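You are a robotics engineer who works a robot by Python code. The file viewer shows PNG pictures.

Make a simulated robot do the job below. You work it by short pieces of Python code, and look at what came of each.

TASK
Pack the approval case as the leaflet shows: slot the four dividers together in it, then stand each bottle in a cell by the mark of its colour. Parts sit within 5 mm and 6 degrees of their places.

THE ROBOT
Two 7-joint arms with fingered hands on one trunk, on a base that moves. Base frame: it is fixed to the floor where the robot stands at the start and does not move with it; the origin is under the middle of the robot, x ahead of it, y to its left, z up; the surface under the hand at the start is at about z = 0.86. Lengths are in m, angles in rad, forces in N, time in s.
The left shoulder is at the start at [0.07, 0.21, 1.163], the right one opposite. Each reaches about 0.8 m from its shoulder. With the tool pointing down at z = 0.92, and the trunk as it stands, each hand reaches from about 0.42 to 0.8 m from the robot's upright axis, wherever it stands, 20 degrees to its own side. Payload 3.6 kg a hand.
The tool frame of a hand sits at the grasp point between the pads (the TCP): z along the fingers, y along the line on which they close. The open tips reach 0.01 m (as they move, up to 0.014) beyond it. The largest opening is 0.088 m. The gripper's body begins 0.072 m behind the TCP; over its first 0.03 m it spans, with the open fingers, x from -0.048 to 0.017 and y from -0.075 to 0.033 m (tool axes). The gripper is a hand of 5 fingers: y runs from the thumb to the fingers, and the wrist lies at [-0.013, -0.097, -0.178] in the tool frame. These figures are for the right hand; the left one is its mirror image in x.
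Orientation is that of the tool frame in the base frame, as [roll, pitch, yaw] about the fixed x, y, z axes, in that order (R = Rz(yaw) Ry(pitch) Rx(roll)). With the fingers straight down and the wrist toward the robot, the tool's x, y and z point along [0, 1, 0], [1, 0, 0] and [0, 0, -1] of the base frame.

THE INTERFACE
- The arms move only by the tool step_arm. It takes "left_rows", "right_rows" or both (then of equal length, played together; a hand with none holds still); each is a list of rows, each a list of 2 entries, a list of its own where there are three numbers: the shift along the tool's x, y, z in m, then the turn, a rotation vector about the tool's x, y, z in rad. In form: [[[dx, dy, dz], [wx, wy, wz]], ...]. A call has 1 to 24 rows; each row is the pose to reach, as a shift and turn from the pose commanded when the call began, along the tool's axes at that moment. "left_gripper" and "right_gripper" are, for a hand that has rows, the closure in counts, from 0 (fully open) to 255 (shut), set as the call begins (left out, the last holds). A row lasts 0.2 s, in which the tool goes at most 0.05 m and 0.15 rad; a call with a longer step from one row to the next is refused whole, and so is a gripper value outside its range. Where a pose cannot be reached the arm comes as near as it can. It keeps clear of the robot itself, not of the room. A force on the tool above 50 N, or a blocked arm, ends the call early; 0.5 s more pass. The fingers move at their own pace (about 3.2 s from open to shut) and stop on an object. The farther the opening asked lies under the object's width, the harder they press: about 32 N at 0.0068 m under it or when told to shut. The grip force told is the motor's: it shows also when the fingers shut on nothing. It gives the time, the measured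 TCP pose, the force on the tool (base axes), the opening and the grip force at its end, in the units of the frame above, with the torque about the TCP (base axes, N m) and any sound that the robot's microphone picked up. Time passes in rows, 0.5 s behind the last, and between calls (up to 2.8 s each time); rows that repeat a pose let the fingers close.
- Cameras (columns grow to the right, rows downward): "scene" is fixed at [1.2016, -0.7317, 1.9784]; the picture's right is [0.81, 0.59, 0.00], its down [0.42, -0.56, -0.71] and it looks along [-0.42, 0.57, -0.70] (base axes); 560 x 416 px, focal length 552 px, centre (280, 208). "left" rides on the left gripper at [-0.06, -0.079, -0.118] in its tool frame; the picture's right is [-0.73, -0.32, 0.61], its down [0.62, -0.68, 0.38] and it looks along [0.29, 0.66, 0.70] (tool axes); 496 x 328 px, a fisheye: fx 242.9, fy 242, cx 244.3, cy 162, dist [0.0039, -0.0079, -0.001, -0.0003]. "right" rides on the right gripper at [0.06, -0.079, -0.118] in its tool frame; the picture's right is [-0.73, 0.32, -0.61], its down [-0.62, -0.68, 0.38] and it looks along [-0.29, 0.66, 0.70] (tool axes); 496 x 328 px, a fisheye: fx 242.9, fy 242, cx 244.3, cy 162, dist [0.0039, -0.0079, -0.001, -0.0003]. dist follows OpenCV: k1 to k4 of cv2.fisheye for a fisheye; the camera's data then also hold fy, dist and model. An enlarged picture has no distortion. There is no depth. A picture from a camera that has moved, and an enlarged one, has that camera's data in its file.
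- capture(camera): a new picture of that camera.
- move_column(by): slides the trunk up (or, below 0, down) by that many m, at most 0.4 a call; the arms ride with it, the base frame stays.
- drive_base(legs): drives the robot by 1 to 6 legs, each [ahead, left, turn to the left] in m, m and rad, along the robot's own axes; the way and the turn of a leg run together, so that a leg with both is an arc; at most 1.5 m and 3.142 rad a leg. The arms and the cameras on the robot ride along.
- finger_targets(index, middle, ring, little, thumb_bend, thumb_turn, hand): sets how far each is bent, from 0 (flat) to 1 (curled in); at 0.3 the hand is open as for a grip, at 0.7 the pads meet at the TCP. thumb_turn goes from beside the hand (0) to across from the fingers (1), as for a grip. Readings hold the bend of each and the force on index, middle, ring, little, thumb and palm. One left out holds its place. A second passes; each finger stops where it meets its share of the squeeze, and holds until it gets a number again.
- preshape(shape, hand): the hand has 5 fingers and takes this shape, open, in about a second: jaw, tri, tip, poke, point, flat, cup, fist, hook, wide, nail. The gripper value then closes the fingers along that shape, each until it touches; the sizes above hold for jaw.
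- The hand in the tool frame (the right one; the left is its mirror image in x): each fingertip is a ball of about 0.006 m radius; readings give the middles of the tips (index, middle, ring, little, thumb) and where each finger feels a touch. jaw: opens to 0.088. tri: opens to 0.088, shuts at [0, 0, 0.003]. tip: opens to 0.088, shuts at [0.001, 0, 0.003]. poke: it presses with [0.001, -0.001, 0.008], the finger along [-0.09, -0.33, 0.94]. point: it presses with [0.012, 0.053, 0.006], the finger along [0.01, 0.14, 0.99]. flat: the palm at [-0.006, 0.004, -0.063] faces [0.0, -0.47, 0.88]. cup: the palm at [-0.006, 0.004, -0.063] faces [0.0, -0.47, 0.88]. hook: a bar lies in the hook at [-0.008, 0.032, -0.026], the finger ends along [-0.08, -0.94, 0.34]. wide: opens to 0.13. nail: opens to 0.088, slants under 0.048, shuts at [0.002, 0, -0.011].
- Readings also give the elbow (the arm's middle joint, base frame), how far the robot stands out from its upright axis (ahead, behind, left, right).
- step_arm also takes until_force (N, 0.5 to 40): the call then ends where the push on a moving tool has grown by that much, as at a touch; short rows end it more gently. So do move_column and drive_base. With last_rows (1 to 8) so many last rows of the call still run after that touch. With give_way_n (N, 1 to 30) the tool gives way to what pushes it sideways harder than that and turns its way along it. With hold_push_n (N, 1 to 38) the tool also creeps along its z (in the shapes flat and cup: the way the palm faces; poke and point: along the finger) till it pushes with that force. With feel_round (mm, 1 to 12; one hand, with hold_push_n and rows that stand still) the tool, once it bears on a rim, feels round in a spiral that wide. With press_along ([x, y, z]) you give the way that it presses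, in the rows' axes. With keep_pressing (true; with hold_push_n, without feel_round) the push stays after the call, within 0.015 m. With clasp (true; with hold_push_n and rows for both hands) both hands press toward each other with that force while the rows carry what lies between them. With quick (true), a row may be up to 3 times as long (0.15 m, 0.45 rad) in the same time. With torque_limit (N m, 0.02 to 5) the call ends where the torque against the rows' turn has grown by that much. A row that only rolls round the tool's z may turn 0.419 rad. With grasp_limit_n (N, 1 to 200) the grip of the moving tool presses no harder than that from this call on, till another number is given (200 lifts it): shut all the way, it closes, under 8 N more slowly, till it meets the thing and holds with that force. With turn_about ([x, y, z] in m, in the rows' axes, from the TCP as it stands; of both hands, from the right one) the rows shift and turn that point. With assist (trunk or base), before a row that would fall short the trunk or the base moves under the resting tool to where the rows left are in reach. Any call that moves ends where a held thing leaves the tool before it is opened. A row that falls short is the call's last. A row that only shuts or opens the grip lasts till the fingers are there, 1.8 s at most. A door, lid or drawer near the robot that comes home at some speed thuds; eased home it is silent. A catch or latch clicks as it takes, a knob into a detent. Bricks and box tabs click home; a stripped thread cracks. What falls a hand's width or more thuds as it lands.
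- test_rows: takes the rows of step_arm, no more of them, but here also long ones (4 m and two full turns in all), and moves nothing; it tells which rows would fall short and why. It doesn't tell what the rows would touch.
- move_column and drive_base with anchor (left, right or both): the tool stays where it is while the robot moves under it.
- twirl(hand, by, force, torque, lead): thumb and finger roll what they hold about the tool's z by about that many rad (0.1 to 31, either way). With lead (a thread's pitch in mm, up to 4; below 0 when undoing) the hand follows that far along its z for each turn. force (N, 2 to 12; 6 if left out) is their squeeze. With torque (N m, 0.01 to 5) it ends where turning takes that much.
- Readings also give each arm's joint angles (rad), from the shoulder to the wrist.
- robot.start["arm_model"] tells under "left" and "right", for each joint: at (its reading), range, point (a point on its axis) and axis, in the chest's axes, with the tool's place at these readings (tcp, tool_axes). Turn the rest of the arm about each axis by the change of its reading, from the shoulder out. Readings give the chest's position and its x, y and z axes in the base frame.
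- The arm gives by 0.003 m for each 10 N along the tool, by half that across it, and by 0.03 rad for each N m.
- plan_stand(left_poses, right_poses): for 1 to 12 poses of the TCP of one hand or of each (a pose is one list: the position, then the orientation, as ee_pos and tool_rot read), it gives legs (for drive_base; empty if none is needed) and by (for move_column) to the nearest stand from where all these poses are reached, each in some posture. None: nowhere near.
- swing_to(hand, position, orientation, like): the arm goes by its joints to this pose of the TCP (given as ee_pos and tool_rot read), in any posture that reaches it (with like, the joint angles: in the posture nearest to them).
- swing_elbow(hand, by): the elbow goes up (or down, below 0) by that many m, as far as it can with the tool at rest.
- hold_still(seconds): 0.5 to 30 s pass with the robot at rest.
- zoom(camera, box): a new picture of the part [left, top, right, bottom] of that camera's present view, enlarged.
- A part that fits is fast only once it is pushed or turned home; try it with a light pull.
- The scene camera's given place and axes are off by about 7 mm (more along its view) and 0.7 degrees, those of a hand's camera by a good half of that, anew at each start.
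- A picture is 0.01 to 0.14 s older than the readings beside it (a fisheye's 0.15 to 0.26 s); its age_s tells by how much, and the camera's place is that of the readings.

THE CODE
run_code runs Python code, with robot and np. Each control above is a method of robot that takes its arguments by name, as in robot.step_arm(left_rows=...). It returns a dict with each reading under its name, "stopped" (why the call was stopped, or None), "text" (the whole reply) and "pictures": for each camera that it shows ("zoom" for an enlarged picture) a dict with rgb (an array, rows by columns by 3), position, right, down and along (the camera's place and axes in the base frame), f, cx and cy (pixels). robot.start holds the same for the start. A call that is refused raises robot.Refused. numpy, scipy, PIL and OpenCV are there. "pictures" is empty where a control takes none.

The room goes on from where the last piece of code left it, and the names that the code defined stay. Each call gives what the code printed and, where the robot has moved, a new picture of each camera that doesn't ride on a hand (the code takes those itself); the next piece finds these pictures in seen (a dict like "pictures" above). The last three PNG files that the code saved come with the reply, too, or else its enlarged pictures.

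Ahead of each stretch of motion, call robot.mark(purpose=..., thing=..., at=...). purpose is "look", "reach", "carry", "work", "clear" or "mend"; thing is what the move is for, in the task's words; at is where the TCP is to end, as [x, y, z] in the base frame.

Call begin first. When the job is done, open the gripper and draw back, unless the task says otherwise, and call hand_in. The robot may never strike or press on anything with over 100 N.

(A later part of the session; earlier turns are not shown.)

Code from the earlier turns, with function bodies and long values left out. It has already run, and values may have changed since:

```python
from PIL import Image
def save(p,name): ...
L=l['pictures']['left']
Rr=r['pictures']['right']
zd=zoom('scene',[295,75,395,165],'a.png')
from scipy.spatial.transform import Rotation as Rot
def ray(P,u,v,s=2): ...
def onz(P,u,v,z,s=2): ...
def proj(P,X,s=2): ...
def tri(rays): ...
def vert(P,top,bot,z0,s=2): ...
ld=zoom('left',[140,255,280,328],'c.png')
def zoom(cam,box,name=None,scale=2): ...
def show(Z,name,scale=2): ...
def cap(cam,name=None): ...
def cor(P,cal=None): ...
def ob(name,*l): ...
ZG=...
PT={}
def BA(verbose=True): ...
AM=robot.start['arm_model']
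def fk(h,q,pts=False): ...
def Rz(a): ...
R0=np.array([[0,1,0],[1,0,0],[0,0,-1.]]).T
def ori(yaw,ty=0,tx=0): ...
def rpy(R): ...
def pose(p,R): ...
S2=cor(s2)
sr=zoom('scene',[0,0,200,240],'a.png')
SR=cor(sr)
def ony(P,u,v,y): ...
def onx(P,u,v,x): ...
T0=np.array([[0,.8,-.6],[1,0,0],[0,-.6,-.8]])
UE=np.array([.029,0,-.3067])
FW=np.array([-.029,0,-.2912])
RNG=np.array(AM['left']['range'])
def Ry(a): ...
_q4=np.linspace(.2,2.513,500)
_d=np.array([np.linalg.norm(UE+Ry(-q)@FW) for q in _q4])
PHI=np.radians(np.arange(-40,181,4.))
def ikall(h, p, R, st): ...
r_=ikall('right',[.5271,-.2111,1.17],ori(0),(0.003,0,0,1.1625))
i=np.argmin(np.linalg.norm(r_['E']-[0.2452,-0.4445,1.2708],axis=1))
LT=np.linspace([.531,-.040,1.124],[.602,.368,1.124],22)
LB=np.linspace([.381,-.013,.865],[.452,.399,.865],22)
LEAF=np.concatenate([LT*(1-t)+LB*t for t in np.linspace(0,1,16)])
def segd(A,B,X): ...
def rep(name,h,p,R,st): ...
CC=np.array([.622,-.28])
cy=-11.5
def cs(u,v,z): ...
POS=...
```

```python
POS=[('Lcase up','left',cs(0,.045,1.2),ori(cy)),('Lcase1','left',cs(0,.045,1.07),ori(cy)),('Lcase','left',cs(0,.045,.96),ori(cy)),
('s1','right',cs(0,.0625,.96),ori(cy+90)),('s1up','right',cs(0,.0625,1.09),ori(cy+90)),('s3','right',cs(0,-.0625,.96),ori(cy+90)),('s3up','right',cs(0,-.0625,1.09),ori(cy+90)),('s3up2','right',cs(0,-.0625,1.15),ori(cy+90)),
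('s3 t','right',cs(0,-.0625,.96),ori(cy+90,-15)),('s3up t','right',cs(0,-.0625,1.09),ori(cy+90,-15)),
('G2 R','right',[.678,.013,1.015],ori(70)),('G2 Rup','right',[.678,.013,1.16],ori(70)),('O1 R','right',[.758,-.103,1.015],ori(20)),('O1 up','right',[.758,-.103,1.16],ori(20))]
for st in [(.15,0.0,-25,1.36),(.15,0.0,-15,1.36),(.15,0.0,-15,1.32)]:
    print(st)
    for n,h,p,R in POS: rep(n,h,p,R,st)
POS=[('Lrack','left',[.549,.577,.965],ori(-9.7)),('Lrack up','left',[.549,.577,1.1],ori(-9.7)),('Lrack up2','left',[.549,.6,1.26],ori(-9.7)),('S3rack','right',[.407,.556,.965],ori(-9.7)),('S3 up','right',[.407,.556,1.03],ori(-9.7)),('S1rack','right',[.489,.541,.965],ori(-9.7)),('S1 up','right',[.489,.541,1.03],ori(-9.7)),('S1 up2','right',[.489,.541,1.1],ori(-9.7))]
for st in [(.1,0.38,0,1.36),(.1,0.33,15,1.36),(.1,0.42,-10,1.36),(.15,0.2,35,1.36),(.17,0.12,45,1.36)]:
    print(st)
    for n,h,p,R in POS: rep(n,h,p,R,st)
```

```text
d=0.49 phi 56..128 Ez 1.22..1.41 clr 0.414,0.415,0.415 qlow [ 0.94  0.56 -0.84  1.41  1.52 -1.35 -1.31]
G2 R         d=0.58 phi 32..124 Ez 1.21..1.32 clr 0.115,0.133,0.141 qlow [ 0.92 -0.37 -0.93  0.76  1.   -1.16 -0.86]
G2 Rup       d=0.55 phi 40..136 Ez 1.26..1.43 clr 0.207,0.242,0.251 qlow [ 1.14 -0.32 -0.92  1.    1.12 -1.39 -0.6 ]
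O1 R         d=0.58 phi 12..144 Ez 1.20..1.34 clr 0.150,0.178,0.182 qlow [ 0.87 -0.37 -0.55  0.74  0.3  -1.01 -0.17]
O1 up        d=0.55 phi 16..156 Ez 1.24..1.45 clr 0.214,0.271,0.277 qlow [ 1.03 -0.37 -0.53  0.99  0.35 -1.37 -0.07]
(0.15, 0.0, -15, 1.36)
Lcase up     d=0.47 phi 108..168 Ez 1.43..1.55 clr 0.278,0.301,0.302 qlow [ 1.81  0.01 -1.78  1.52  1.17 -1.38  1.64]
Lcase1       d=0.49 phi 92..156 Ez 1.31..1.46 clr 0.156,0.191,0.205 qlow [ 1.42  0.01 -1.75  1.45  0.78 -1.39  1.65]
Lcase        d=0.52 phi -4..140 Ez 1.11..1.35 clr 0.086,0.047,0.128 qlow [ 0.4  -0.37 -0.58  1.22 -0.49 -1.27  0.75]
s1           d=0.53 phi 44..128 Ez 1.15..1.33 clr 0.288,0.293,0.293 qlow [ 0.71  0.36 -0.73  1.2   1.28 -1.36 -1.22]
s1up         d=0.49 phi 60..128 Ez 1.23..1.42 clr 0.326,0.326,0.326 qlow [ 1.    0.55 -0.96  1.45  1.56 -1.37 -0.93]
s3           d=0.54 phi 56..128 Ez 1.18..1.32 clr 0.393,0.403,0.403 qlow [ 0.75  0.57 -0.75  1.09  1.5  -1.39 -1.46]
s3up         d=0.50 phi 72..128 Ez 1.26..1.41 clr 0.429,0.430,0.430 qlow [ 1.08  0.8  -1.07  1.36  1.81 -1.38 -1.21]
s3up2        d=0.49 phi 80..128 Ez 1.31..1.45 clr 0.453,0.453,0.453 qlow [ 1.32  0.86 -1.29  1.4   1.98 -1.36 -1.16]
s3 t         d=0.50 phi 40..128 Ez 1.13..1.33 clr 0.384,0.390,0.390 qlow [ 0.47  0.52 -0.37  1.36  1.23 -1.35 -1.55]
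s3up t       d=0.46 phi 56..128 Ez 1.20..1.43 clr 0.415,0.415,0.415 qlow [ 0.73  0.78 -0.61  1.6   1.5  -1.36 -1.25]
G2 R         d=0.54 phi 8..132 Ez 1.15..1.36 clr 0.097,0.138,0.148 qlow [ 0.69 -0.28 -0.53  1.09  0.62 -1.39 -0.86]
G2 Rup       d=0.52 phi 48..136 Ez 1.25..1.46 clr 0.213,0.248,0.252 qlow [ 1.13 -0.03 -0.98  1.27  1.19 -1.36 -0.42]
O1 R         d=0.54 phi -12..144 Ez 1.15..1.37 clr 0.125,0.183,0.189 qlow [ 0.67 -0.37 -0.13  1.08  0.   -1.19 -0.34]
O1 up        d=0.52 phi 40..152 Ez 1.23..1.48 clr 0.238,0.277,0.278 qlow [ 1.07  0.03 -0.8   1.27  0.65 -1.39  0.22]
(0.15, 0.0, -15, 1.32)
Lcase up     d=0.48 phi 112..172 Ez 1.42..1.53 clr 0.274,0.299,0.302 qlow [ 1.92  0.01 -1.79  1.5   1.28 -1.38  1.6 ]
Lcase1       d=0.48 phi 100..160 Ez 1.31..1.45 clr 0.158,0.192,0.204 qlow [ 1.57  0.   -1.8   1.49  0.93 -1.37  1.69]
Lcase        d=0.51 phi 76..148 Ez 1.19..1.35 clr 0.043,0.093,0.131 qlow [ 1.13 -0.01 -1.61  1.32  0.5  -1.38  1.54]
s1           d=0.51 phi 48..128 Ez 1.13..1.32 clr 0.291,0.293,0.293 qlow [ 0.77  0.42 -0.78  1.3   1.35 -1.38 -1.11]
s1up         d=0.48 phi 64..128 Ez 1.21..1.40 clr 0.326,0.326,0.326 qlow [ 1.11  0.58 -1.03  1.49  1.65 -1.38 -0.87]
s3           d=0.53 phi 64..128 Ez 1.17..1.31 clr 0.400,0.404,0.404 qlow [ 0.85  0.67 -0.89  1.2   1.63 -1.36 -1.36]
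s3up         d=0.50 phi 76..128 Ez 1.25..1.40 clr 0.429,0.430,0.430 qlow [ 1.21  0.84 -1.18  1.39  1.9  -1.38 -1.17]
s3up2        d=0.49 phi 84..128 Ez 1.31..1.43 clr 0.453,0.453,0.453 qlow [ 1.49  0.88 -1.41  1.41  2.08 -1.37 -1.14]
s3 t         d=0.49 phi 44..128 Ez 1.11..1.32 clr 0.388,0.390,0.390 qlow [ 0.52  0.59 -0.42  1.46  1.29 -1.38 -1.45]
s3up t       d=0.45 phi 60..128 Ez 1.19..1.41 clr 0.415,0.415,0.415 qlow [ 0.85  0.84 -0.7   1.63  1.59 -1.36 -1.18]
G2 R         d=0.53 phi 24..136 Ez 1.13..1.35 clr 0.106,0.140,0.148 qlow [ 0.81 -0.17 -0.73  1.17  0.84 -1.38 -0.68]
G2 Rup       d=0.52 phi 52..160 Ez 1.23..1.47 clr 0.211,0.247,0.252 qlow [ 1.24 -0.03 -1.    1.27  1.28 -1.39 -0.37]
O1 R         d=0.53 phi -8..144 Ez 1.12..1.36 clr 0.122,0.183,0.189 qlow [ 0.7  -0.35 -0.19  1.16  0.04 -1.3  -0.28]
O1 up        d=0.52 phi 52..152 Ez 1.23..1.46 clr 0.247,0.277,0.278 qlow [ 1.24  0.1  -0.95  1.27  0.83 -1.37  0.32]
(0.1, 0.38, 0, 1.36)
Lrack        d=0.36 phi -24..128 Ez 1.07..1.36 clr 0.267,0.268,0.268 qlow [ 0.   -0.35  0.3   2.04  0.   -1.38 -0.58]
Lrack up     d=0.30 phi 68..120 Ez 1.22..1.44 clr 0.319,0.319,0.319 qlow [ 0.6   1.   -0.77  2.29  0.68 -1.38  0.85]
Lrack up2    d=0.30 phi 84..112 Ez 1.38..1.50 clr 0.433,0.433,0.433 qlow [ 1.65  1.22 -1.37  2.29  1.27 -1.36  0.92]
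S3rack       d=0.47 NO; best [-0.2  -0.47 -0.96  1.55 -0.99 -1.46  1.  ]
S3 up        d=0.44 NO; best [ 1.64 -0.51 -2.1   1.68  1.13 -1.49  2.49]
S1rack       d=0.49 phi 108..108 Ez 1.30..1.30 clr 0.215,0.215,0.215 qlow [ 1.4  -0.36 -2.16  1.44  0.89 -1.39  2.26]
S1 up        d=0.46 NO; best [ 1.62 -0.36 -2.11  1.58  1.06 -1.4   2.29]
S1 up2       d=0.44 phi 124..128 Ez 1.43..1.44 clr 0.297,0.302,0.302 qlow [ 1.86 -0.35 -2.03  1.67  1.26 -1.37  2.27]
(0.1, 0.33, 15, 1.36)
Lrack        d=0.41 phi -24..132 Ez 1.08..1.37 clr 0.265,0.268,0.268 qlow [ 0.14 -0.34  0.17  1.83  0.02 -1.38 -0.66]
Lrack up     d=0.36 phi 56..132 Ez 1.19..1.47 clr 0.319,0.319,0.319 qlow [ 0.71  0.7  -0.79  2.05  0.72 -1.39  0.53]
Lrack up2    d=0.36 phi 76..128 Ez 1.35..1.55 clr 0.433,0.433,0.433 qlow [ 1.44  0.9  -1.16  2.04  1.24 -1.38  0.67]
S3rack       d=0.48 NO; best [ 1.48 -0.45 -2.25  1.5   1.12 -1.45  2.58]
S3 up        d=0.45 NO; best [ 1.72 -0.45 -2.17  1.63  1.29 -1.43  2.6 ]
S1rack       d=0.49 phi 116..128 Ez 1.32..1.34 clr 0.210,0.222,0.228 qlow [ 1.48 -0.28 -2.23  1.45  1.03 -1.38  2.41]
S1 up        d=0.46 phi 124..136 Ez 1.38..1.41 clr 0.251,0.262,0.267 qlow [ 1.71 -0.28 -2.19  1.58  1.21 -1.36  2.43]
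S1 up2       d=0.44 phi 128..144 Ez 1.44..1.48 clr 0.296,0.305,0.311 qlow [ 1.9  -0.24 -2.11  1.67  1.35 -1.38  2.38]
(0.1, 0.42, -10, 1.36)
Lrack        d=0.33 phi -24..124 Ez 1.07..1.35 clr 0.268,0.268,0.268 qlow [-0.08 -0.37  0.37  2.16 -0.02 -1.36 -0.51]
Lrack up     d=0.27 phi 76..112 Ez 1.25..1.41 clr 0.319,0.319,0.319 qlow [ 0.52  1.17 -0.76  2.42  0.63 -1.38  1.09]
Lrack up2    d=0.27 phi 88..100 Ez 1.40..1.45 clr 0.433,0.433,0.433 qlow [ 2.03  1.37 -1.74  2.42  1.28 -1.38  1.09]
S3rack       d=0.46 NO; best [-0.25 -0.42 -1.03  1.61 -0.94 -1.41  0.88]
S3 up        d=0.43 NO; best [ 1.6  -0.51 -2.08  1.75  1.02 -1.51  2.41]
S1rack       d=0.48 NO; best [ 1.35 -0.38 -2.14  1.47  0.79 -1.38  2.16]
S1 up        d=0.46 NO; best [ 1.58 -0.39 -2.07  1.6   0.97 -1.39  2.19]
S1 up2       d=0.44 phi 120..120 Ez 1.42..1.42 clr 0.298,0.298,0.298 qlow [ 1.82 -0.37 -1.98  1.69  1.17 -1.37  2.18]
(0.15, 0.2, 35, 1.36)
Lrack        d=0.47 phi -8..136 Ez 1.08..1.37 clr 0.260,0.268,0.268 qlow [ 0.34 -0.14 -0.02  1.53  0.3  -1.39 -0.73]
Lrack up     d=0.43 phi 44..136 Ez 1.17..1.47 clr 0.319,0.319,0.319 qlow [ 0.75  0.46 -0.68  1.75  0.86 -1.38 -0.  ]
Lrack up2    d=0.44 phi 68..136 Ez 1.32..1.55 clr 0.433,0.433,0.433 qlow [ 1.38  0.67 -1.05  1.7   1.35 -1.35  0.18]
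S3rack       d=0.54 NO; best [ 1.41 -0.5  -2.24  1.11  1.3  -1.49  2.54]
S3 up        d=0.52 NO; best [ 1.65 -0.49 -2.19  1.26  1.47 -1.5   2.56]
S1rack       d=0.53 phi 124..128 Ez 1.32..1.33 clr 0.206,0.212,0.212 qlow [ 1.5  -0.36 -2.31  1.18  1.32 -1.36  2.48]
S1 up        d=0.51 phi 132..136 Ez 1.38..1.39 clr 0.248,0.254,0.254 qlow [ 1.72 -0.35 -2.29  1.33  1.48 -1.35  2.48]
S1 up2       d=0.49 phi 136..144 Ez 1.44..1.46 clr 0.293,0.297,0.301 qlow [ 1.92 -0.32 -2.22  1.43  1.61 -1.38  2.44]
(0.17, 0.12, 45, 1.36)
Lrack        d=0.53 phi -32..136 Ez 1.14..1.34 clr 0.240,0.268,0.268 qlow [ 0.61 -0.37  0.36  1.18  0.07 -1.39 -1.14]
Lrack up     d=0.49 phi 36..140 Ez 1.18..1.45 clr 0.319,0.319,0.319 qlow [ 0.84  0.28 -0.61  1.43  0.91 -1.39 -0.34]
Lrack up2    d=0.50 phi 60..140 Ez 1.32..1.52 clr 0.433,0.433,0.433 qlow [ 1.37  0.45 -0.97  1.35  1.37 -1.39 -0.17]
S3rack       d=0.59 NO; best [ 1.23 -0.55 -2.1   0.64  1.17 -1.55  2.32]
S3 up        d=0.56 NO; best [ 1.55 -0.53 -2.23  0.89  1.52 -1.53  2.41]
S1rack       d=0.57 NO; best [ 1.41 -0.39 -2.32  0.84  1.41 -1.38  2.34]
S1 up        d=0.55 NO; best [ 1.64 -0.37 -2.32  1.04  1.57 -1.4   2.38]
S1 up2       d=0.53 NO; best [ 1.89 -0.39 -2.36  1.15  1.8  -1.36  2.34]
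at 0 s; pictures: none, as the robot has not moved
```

```python
for h,P in (('left',L),('right',Rr)):
    Rt=Rot.from_euler('xyz',robot.start[h+'_tool_rot']).as_matrix();print(robot.start[h+'_tool_rot'],robot.start[h+'_ee_pos'])
    print((Rt.T@np.array([P['right'],P['down'],P['along']]).T).T,Rt.T@(P['position']-robot.start[h+'_ee_pos']))
def rep(name,h,p,R,st):
    r=ikall(h,p,R,st)
    if r is None: print(f'{name:10s} out of reach');return
    ok=np.where(r['mg']>0.02)[0]
    if not len(ok):
        i=r['mg'].argmax();print(f'{name:10s} d={r["d"]:.2f} NO; best',np.round(r['q'][i],2));return
    s=''
    for g in np.split(ok,np.where(np.diff(ok)>1)[0]+1):
        cl=[min(segd(r['S'],r['E'][i],LEAF),segd(r['E'][i],r['W'],LEAF)) for i in g]
        s+=f' | phi {np.degrees(PHI[g[0]]):.0f}..{np.degrees(PHI[g[-1]]):.0f} Ez {r["E"][g,2].min():.2f}..{r["E"][g[-1],2]:.2f} clr {min(cl):.3f}'
    print(f'{name:10s} d={r["d"]:.2f} mg {r["mg"].max():.2f}'+s)
POS=[('Lrack','left',[.549,.577,.965],ori(-9.7)),('Lrack up','left',[.549,.577,1.1],ori(-9.7)),('Lrack up2','left',[.549,.55,1.26],ori(-9.7)),('S3rack','right',[.404,.536,.965],ori(-9.7)),('S3 up','right',[.404,.536,1.03],ori(-9.7)),('S3 up2','right',[.404,.5,1.12],ori(-9.7)),('S1rack','right',[.486,.521,.965],ori(-9.7)),('S1 up2','right',[.486,.521,1.1],ori(-9.7)),('S1 up3','right',[.486,.5,1.26],ori(10))]
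for st in [(0,0.6,-10,1.36),(0,0.65,-15,1.36),(-.03,0.65,-10,1.36),(-.03,0.6,0,1.36)]:
    print(st)
    for n,h,p,R in POS: rep(n,h,p,R,st)
```

```text
[-3.139, 0.001, 1.57] [0.488, 0.2853, 1.1403]
[[-0.7255 -0.3224  0.6082]
 [ 0.6237 -0.6815  0.3827]
 [ 0.291   0.657   0.6955]] [-0.0615 -0.0801 -0.1188]
[-3.139, -0.002, 1.569] [0.5271, -0.2111, 1.17]
[[-0.7239  0.3239 -0.6091]
 [-0.6258 -0.6799  0.3822]
 [-0.2904  0.6579  0.6948]] [ 0.0595 -0.079  -0.1183]
(0, 0.6, -10, 1.36)
Lrack      d=0.46 mg 0.44 | phi -24..136 Ez 1.07..1.37 clr 0.268
Lrack up   d=0.41 mg 0.39 | phi 84..144 Ez 1.29..1.49 clr 0.319
Lrack up2  d=0.42 mg 0.41 | phi 100..156 Ez 1.44..1.59 clr 0.405
S3rack     d=0.39 mg 0.19 | phi -28..-12 Ez 1.06..1.06 clr 0.309 | phi 100..136 Ez 1.28..1.38 clr 0.297
S3 up      d=0.35 mg 0.23 | phi 108..152 Ez 1.35..1.47 clr 0.327
S3 up2     d=0.31 mg 0.26 | phi 112..160 Ez 1.42..1.56 clr 0.367
S1rack     d=0.44 mg 0.34 | phi -20..4 Ez 1.07..1.07 clr 0.244 | phi 64..140 Ez 1.17..1.38 clr 0.240
S1 up2     d=0.39 mg 0.33 | phi 100..156 Ez 1.35..1.52 clr 0.303
S1 up3     d=0.38 mg 0.48 | phi 92..156 Ez 1.41..1.61 clr 0.389
(0, 0.65, -15, 1.36)
Lrack      d=0.46 mg 0.42 | phi -20..136 Ez 1.08..1.37 clr 0.268
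Lrack up   d=0.42 mg 0.38 | phi 88..144 Ez 1.31..1.49 clr 0.319
Lrack up2  d=0.43 mg 0.36 | phi 104..156 Ez 1.45..1.59 clr 0.405
S3rack     d=0.38 mg 0.23 | phi -28..-4 Ez 1.05..1.05 clr 0.309 | phi 84..136 Ez 1.22..1.38 clr 0.304
S3 up      d=0.35 mg 0.25 | phi 100..144 Ez 1.32..1.46 clr 0.334
S3 up2     d=0.31 mg 0.27 | phi 104..152 Ez 1.39..1.55 clr 0.369
S1rack     d=0.45 mg 0.39 | phi -20..140 Ez 1.07..1.38 clr 0.243
S1 up2     d=0.40 mg 0.37 | phi 92..152 Ez 1.32..1.51 clr 0.305
S1 up3     d=0.39 mg 0.52 | phi 84..152 Ez 1.38..1.60 clr 0.389
(-0.03, 0.65, -10, 1.36)
Lrack      d=0.50 mg 0.49 | phi -20..140 Ez 1.10..1.36 clr 0.268
Lrack up   d=0.46 mg 0.42 | phi 76..148 Ez 1.27..1.48 clr 0.319
Lrack up2  d=0.47 mg 0.40 | phi 100..156 Ez 1.43..1.57 clr 0.405
S3rack     d=0.39 mg 0.25 | phi -24..-4 Ez 1.06..1.06 clr 0.309 | phi 80..136 Ez 1.21..1.38 clr 0.306
S3 up      d=0.36 mg 0.25 | phi 96..140 Ez 1.30..1.45 clr 0.335
S3 up2     d=0.32 mg 0.30 | phi 100..144 Ez 1.37..1.53 clr 0.369
S1rack     d=0.45 mg 0.42 | phi -20..140 Ez 1.07..1.38 clr 0.244
S1 up2     d=0.41 mg 0.38 | phi 88..148 Ez 1.31..1.50 clr 0.305
S1 up3     d=0.40 mg 0.49 | phi 84..148 Ez 1.38..1.59 clr 0.389
(-0.03, 0.6, 0, 1.36)
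Lrack      d=0.51 mg 0.55 | phi -16..140 Ez 1.11..1.36 clr 0.268
Lrack up   d=0.47 mg 0.49 | phi 64..148 Ez 1.24..1.47 clr 0.319
Lrack up2  d=0.48 mg 0.46 | phi 92..160 Ez 1.41..1.57 clr 0.405
S3rack     d=0.38 mg 0.17 | phi -28..-12 Ez 1.06..1.06 clr 0.309 | phi 100..136 Ez 1.28..1.38 clr 0.296
S3 up      d=0.34 mg 0.18 | phi 112..140 Ez 1.36..1.45 clr 0.328
S3 up2     d=0.30 mg 0.22 | phi 112..144 Ez 1.42..1.53 clr 0.366
S1rack     d=0.43 mg 0.33 | phi -24..4 Ez 1.07..1.07 clr 0.244 | phi 68..136 Ez 1.18..1.38 clr 0.240
S1 up2     d=0.39 mg 0.31 | phi 100..144 Ez 1.36..1.50 clr 0.302
S1 up3     d=0.37 mg 0.41 | phi 92..144 Ez 1.41..1.59 clr 0.389
at 0 s; pictures: none, as the robot has not moved
```

```python
st_=zoom('scene',[120,0,420,130],'a.png')
print(onz(S2,585,85,0),onz(S2,347,150,0),onz(S2,705,170,.8),onz(S2,1000,0,.8))
for p in ([.2,1.2,1.43],[.2,1.2,0],[0,.95,0],[.55,.85,1.35]): print(proj(cor(st_),p))
```

```text
[-0.9051  2.2127  0.    ] [-1.2785  1.391   0.    ] [0.3284 0.8912 0.8   ] [0.5022 1.9411 0.8   ]
[ 990.2734 -467.6803]
[853.0956 679.022 ]
[634.2339 717.5648]
[1148.5194 -172.6508]
at 0 s; pictures: a.png
```

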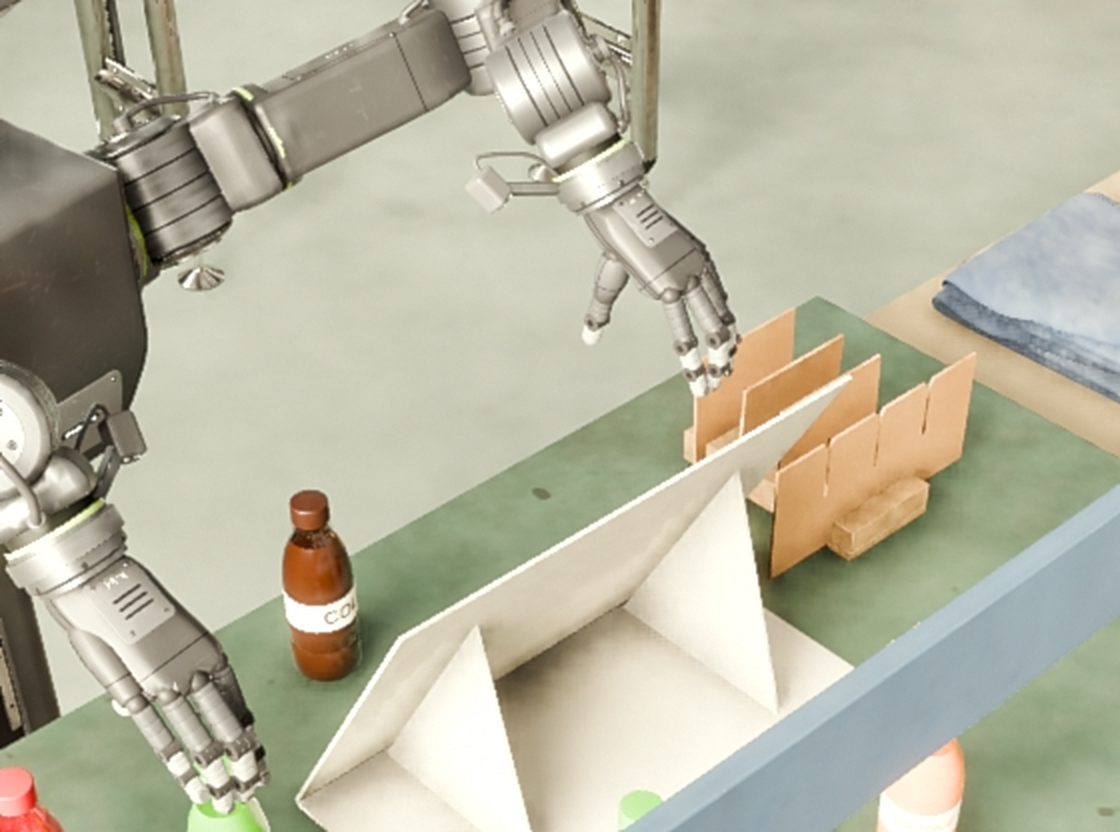

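```python
from PIL import ImageDraw
MOUNT={'left':(np.array([-.06,-.079,-.118]),R0.T@np.array([L['right'],L['down'],L['along']]).T),'right':(np.array([.06,-.079,-.118]),R0.T@np.array([Rr['right'],Rr['down'],Rr['along']]).T)}
def toolpose(P):
    t,M=MOUNT[P['cam']];R=Rot.from_matrix(np.array([P['right'],P['down'],P['along']]).T@M.T).as_matrix();return np.array(P['position'])-R@t,R
FULL={}
def fresh(*cams):
    for c_ in cams: FULL[c_]=cap(c_)
def snap(cam,X,half,name=None):
    P=cor(FULL[cam]);u,v=proj(P,X,1);H,W=P['rgb'].shape[:2]
    r=max(half/np.linalg.norm(np.array(X)-P['position'])*P['f'],8)
    box=[max(0,u-r),max(0,v-r),min(W,u+r),min(H,v+r)]
    if box[2]-box[0]<8: box[0],box[2]=((0,16) if u<W/2 else (W-16,W))
    if box[3]-box[1]<8: box[1],box[3]=((0,16) if v<H/2 else (H-16,H))
    return zoom(cam,np.round(box),name)
fresh('left','right','scene')
K0={n:snap('right',PT[n],.05) for n in ('cNR','cNL','cFL','sp2','O1','G2','O2')}
K0.update({n:snap('left',PT[n],.05) for n in ('Lfar','S2near','sp1')})
print({n:P['f'] for n,P in K0.items()})
ST=dict(robot.start);LOG=[]
def upd(r,hands=('left','right'),quiet=False):
    ST.update(r);LOG.append({k:v for k,v in r.items() if k!='pictures'})
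    if quiet: return r
    print('t',r.get('time'),'stopped:',r['stopped'],'base',r.get('robot x, y, heading'),'chest',r.get('chest position'))
    known=set(robot.start)
    ex={k:v for k,v in r.items() if k not in known}
    if ex: print('  extra',ex)
    for h in hands:
        print(' ',h,r[h+'_ee_pos'],r[h+'_tool_rot'],'F',r[h+'_force'],'M',r[h+'_moment'],'w',r[h+'_width'],'g',r[h+'_grasp_force'],'ff',r[h+'_finger forces'],'elb',r[h+'_elbow'],'q',r[h+'_joint angles'])
    return r
def leg_to(x,y,hd):
    bx,by,bh=ST['robot x, y, heading'];th=np.radians(hd)-bh
    d=(Rz(-bh)@np.array([x-bx,y-by,0]))[:2]
    if abs(th)>1e-3:
        V=np.array([[np.sin(th)/th,-(1-np.cos(th))/th],[(1-np.cos(th))/th,np.sin(th)/th]]);d=np.linalg.solve(V,d)
    return [float(d[0]),float(d[1]),float(th)]
robot.mark(purpose='reach',thing='short divider',at=[.404,.536,.965])
upd(robot.move_column(by=0.2))
fresh('left','right')
K1={n:snap('right',PT[n],.06) for n in ('cNR','cNL','cFL','sp2','O1','G2','O2','leafTR')}
K1['case']=snap('right',cs(0,0,.93),.17,'a.png')
K1['rack']=snap('left',[.47,.54,.94],.15,'b.png')
upd(robot.drive_base(legs=[leg_to(-.03,.66,-15)]))
fresh('left','right')
show(FULL['right'],'c.png')
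```

```text
{'cNR': 1521.7, 'cNL': 1412.4, 'cFL': 1850.3, 'sp2': 1131.0, 'O1': 1661.0, 'G2': 1006.7, 'O2': 1126.8, 'Lfar': 1549.7, 'S2near': 1576.1, 'sp1': 1416.8}
t 3.1 stopped: None base [0.0025, -0.0023, -0.001] chest [0.0033, -0.0001, 1.3612]
  left [0.4883, 0.2847, 1.3406] [-3.139, 0.001, 1.57] F [0.7, 0.1, -0.1] M [-0.01, -0.01, -0.04] w 0.0877 g 0.0 ff [0.0, 0.0, 0.0, 0.0, 0.1, 0.0] elb [0.1891, 0.4873, 1.4264] q [2.117, 1.216, -1.67, 2.03, 1.452, -1.414, 0.826]
  right [0.529, -0.211, 1.3688] [-3.139, -0.002, 1.569] F [-0.2, -0.1, 0.0] M [0.0, -0.03, -0.02] w 0.0878 g 0.0 ff [0.0, 0.0, 0.0, 0.1, 0.0, 0.0] elb [0.2441, -0.4382, 1.4675] q [2.15, 0.932, -1.695, 1.864, 1.48, -1.412, 0.941]
t 7.6 stopped: None base [-0.036, 0.6668, -0.249] chest [-0.0315, 0.6708, 1.3618]
  left [0.5074, 0.8259, 1.3393] [-3.141, 0.002, 1.32] F [0.4, 0.1, -0.4] M [0.0, 0.03, -0.01] w 0.0877 g 0.1 ff [0.0, 0.0, 0.0, 0.0, 0.1, 0.0] elb [0.2651, 1.096, 1.4276] q [2.117, 1.218, -1.67, 2.032, 1.454, -1.414, 0.826]
  right [0.4234, 0.336, 1.3704] [-3.141, 0.001, 1.319] F [0.4, -0.7, -0.3] M [0.0, 0.04, 0.04] w 0.0878 g 0.1 ff [0.0, 0.0, 0.0, 0.0, 0.0, 0.1] elb [0.0902, 0.182, 1.4692] q [2.15, 0.934, -1.695, 1.864, 1.48, -1.414, 0.941]
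at 8 s; pictures: scene, a.png, b.png, c.png
```

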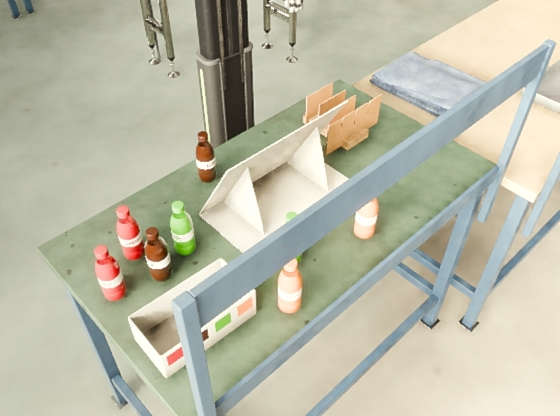

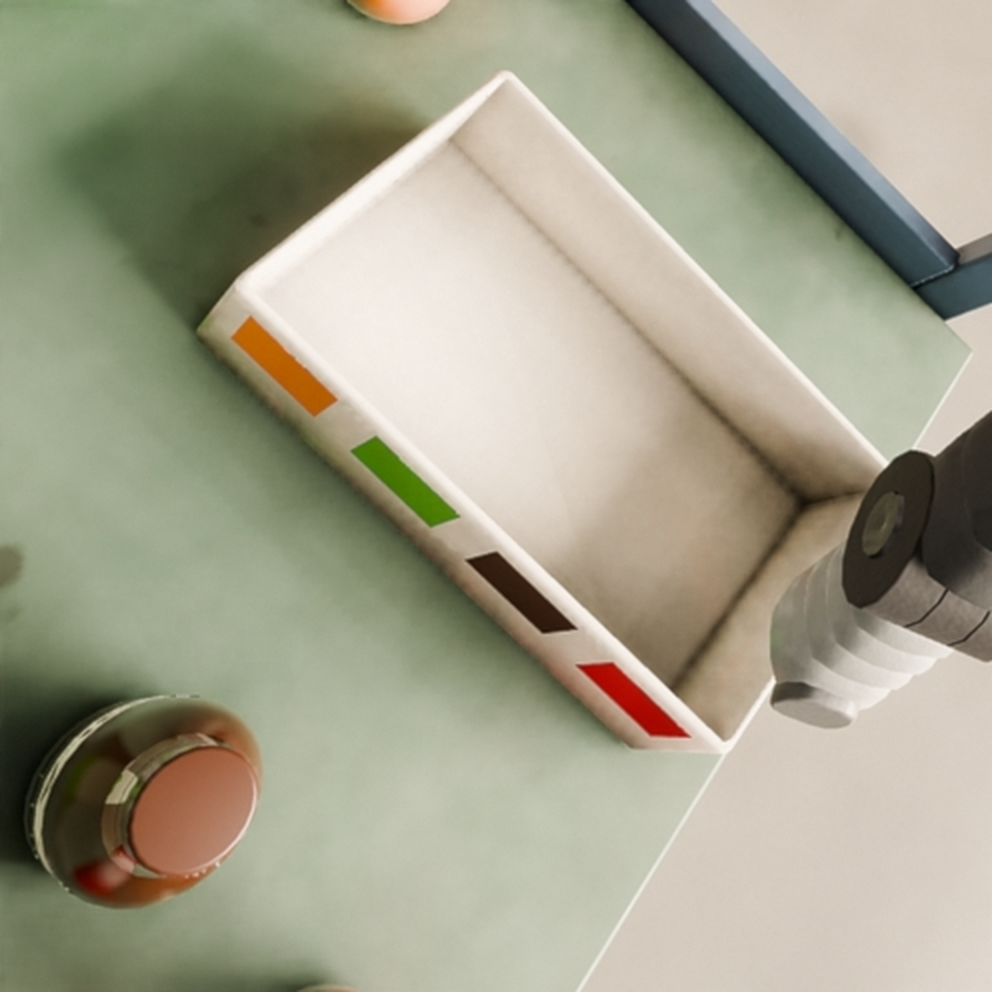

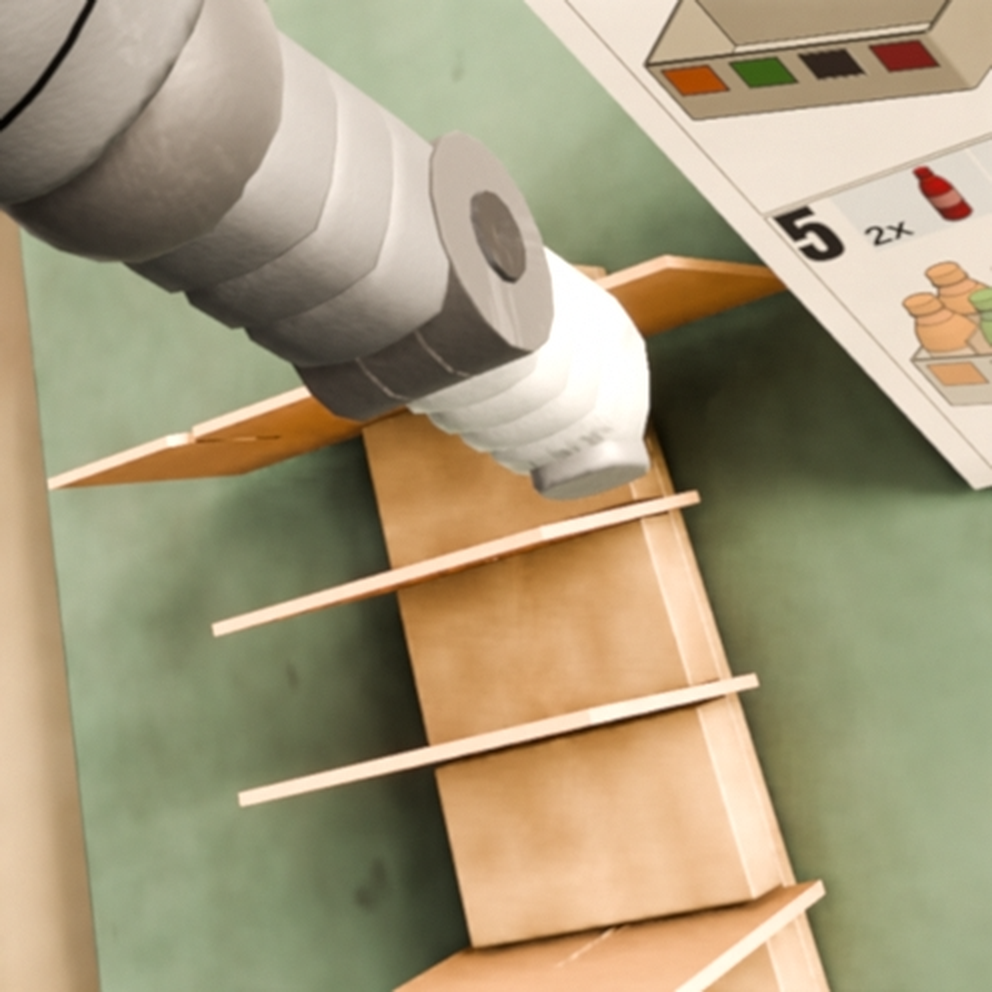

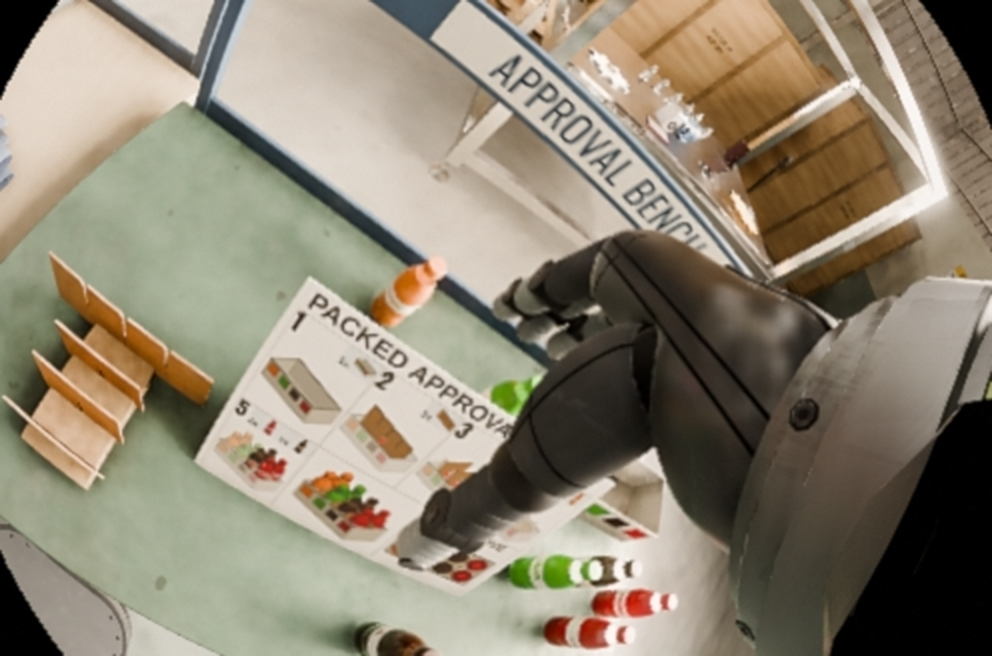

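```python
K2={}
K2['rackR']=snap('right',[.48,.54,.94],.14,'a.png')
K2['rackL']=snap('left',[.48,.54,.94],.14,'b.png')
K2['base']=zoom('right',[0,250,100,328],'c.png')
for n in ('sp1','O2','R1','cNR'): K2[n+'R']=snap('right',PT[n],.06)
for n in ('sp1','O2','R1','leafTR'): K2[n+'L']=snap('left',PT[n],.06)
K2['TLR']=snap('right',[.602,.368,1.124],.06);K2['TLL']=snap('left',[.602,.368,1.124],.06)
K2['fullL']=FULL['left'];K2['fullR']=FULL['right']
for h in ('left','right'):
    p,R=toolpose(FULL[h]);print(p,np.round(rpy(R),4))
```

```text
Traceback (most recent call last):
  File "code15", line 7, in <module>
    for n in ('sp1','O2','R1','leafTR'): K2[n+'L']=snap('left',PT[n],.06)
                                                   ~~~~^^^^^^^^^^^^^^^^^^
  File "code14", line 15, in snap
    return zoom(cam,np.round(box),name)
  File "code6", line 7, in zoom
    z=robot.zoom(camera=cam,box=[float(x) for x in box])
Refused: the op, or a key or number that it needs
at 8 s; pictures: a.png, b.png, c.png
```

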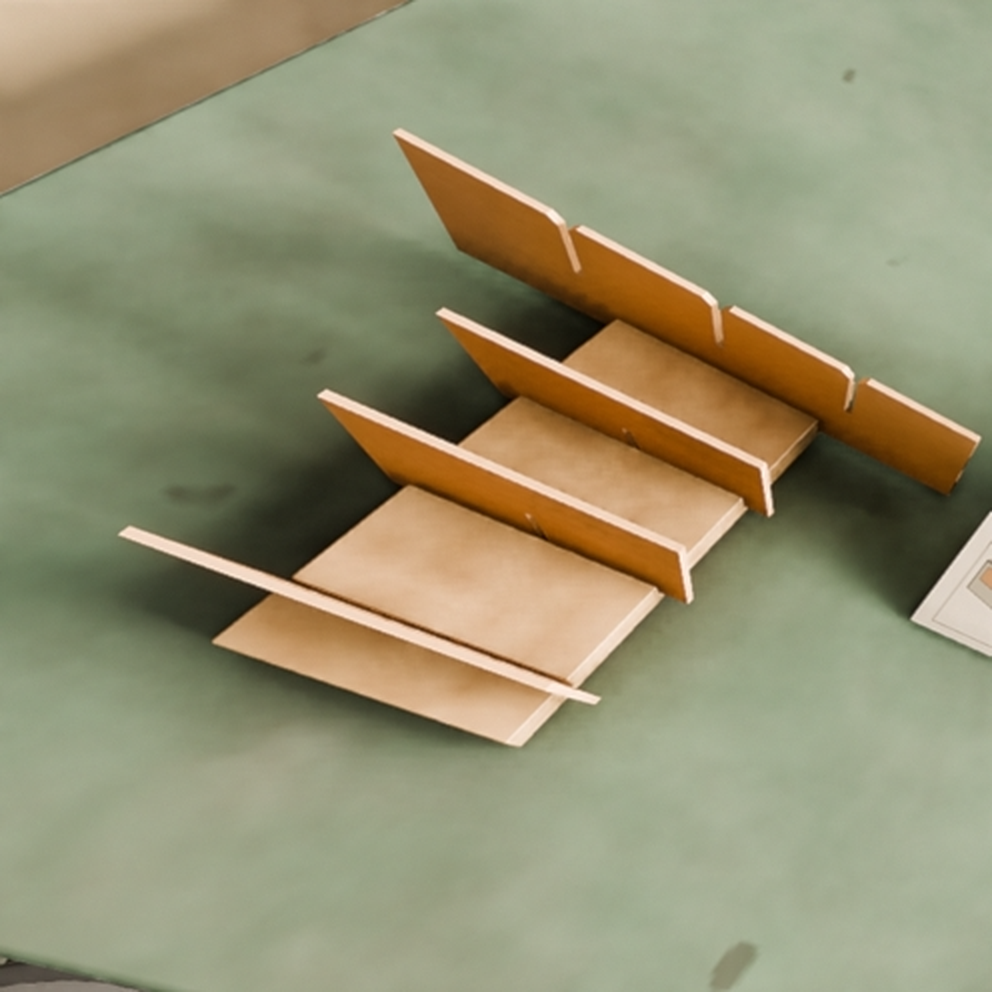

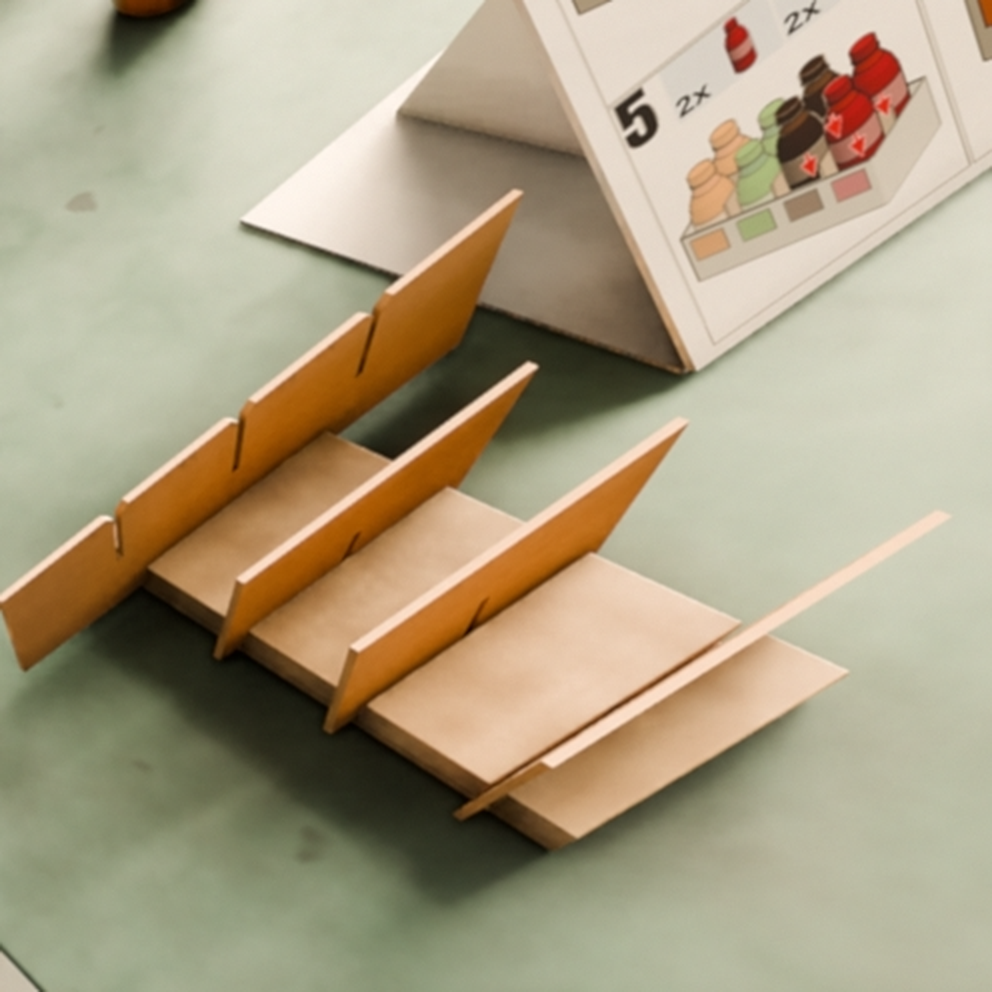

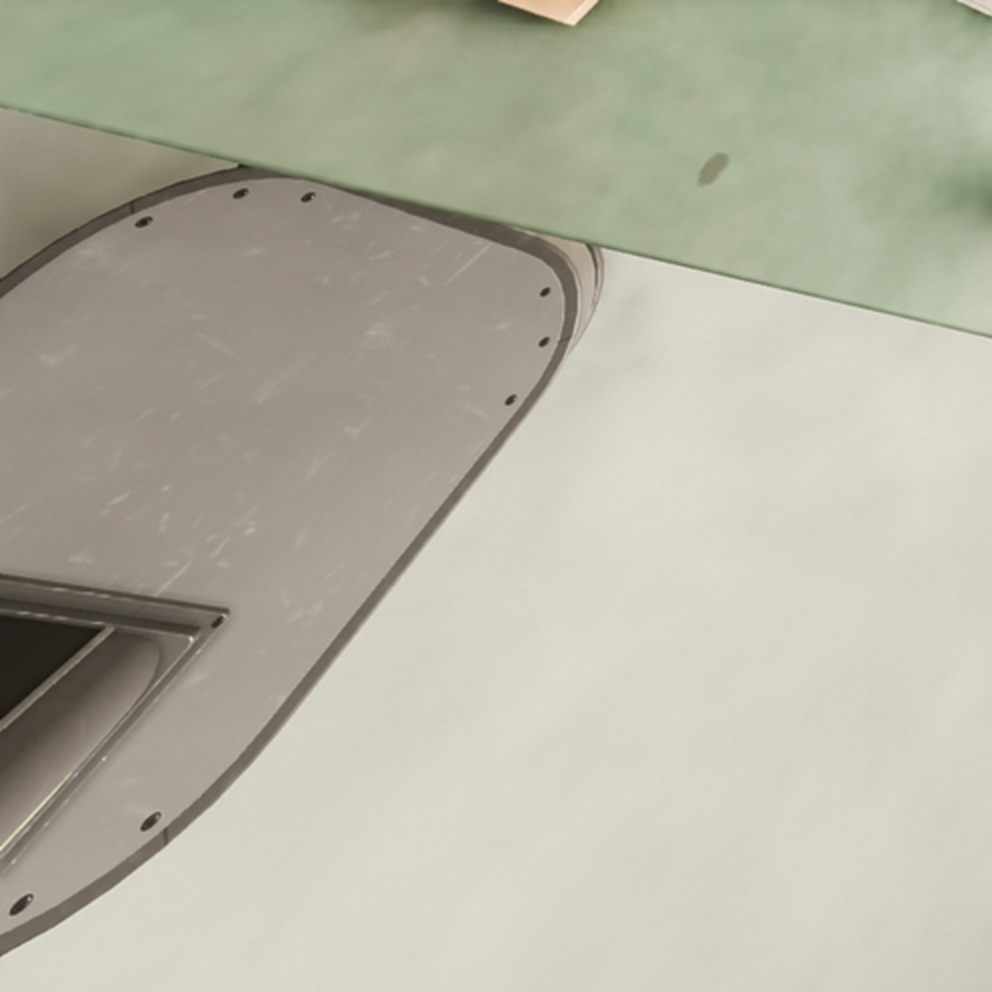

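```python
A_,B_,C_=K2['rackR'],K2['rackL'],K1['rack']
ob('Lfar',(A_,398,131),(C_,49,485))
ob('Lnear',(A_,978,438),(B_,519,191),(C_,666,260),(zd,406,477))
ob('S1far',(A_,440,311),(B_,240,582),(C_,213,630))
ob('S1near',(A_,763,465),(B_,533,364),(C_,541,533))
ob('S2far',(A_,323,393),(B_,354,649),(C_,239,800))
ob('S2near',(A_,681,548),(B_,683,420),(C_,589,716))
ob('S3far',(A_,125,530),(B_,548,765),(zd,445,70))
ob('S1nearB',(A_,770,514),(C_,698,497),(ld,848,511))
ob('S2nearB',(A_,689,600),(C_,757,680),(ld,891,726))
ob('S3nearB',(A_,596,701),(C_,823,886),(ld,944,979))
ob('rkFL',(A_,213,642),(B_,579,838));ob('rkFR',(A_,508,742),(B_,849,671))
ob('sp1',(A_,734,966))
D_=K1['case'];ob('cNL',(D_,236,283));ob('cFL',(D_,506,70));ob('cNR',(D_,726,753));ob('C1',(D_,195,811))
ZG['div']+=['Lnear','S3far'];ZG['divB']=['S1nearB','S2nearB','S3nearB']
BA()
print('S3near',onz(cor(B_),945,514,PT['S3far'][2]))
for h in ('left','right'):
    p,R=toolpose(FULL[h]);print(p,np.round(rpy(R),4))
def montage(items,name,w=110,k=3,cols=3):
    # items: (P,X,label); crops of w px (saved scale) round the predicted place, shown k times larger
    n=len(items);rows=(n+cols-1)//cols;im=Image.new('RGB',(cols*w*k,rows*w*k));out=[]
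    for i,(P,X,lab) in enumerate(items):
        u,v=proj(cor(P),X);src=Image.fromarray(P['rgb'])
        t=src.transform((w*k,w*k),Image.EXTENT,((u-w/2)/2,(v-w/2)/2,(u+w/2)/2,(v+w/2)/2),Image.BICUBIC)
        d=ImageDraw.Draw(t);c_=w*k/2
        for s_ in (-1,1): d.line([c_+s_*4,c_,c_+s_*14,c_],fill=(0,0,255));d.line([c_,c_+s_*4,c_,c_+s_*14],fill=(0,0,255))
        d.text((3,3),lab,fill=(255,0,255));d.rectangle([0,0,w*k-1,w*k-1],outline=(0,0,0))
        x0,y0=(i%cols)*w*k,(i//cols)*w*k;im.paste(t,(x0,y0));out.append((P,lab,u,v,x0+c_,y0+c_,k))
    im.save(name);return out
def back(M,x,y):
    P,lab,u,v,cx,cy_,k=min(M,key=lambda m:max(abs(m[4]-x),abs(m[5]-y)));return (P,u+(x-cx)/k,v+(y-cy_)/k)
```

```text
scene [-0.0009  0.0074 -0.0077 -0.0146 -0.0043 -0.0073] sd [0.0025 0.0032 0.0025 0.0016 0.0015 0.0014]
left [-0.0014  0.0003  0.0019  0.0055 -0.0037  0.0026] sd [0.0019 0.0018 0.0023 0.0011 0.001  0.0009]
right [ 0.0004  0.0026 -0.008   0.001  -0.0008  0.0047] sd [0.0018 0.0019 0.0025 0.0014 0.0017 0.0015]
Lfar [0.5656 0.66   0.976 ] [0.2, 0.4, 0.4, 0.3]
S1far [0.502  0.6075 0.9759] [0.2, 0.4, 0.1, 0.4, 0.3]
S2far [0.4605 0.6142 0.976 ] [0.3, 0.4, 0.2, 0.1, 0.4]
S2near [0.4401 0.4931 0.9763] [0.5, 0.3, 0.2, 0.1, 0.3]
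S1near [0.4815 0.4857 0.9763] [0.4, 0.3, 0.1, 0.2, 0.5]
sp1 [0.2937 0.3979 0.8587] [0.3, 0.3, 0.1]
sp2 [ 0.4892 -0.1457  0.8587] [0.3, 0.3]
sp3 [ 0.2304 -0.2084  0.8588] [0.5, 0.5]
sp4 [ 0.4953 -0.079   0.8587] [0.2, 0.1]
leafTR [ 0.5304 -0.04    1.1232] [0.3, 0.3]
leafBR [ 0.3808 -0.013   0.8646] [0.8, 0.8]
O1 [ 0.7616 -0.1033  1.0254] [0.2, 0.3]
G2 [0.68   0.013  1.0254] [0.6, 1.0, 0.4]
O2 [0.7799 0.2055 1.0262] [0.7, 0.8]
R1 [ 0.3423 -0.2181  1.0256] [0.3, 0.3]
C1 [ 0.449  -0.2248  1.0256] [0.4, 0.4, 0.8]
cNR [ 0.5338 -0.3946  0.9483] [0.2, 0.9, 1.4]
cNL [ 0.5855 -0.1442  0.9481] [1.0, 0.9, 0.7]
cFL [ 0.711  -0.1701  0.9487] [0.8, 0.1, 0.6]
Lnear [0.5246 0.4149 0.9763] [0.4, 0.4, 0.2, 0.2]
S3far [0.4032 0.6239 0.976 ] [0.1, 0.3, 0.4]
S1nearB [0.4856 0.4858 0.8646] [0.3, 0.3, 0.2]
S2nearB [0.4363 0.4942 0.8646] [0.3, 0.2, 0.1]
S3nearB [0.3867 0.5024 0.8645] [0.3, 0.1, 0.1]
rkFL [0.3805 0.6148 0.8889] [0.0, 0.0]
rkFR [0.3646 0.517  0.8882] [0.1, 0.1]
S3near [0.3827 0.5023 0.976 ]
[0.5072 0.8264 1.3404] [3.1414 0.002  1.3213]
[0.4233 0.3346 1.3716] [3.1403 0.0015 1.3202]
at 8 s; pictures: none, as the robot has not moved
```

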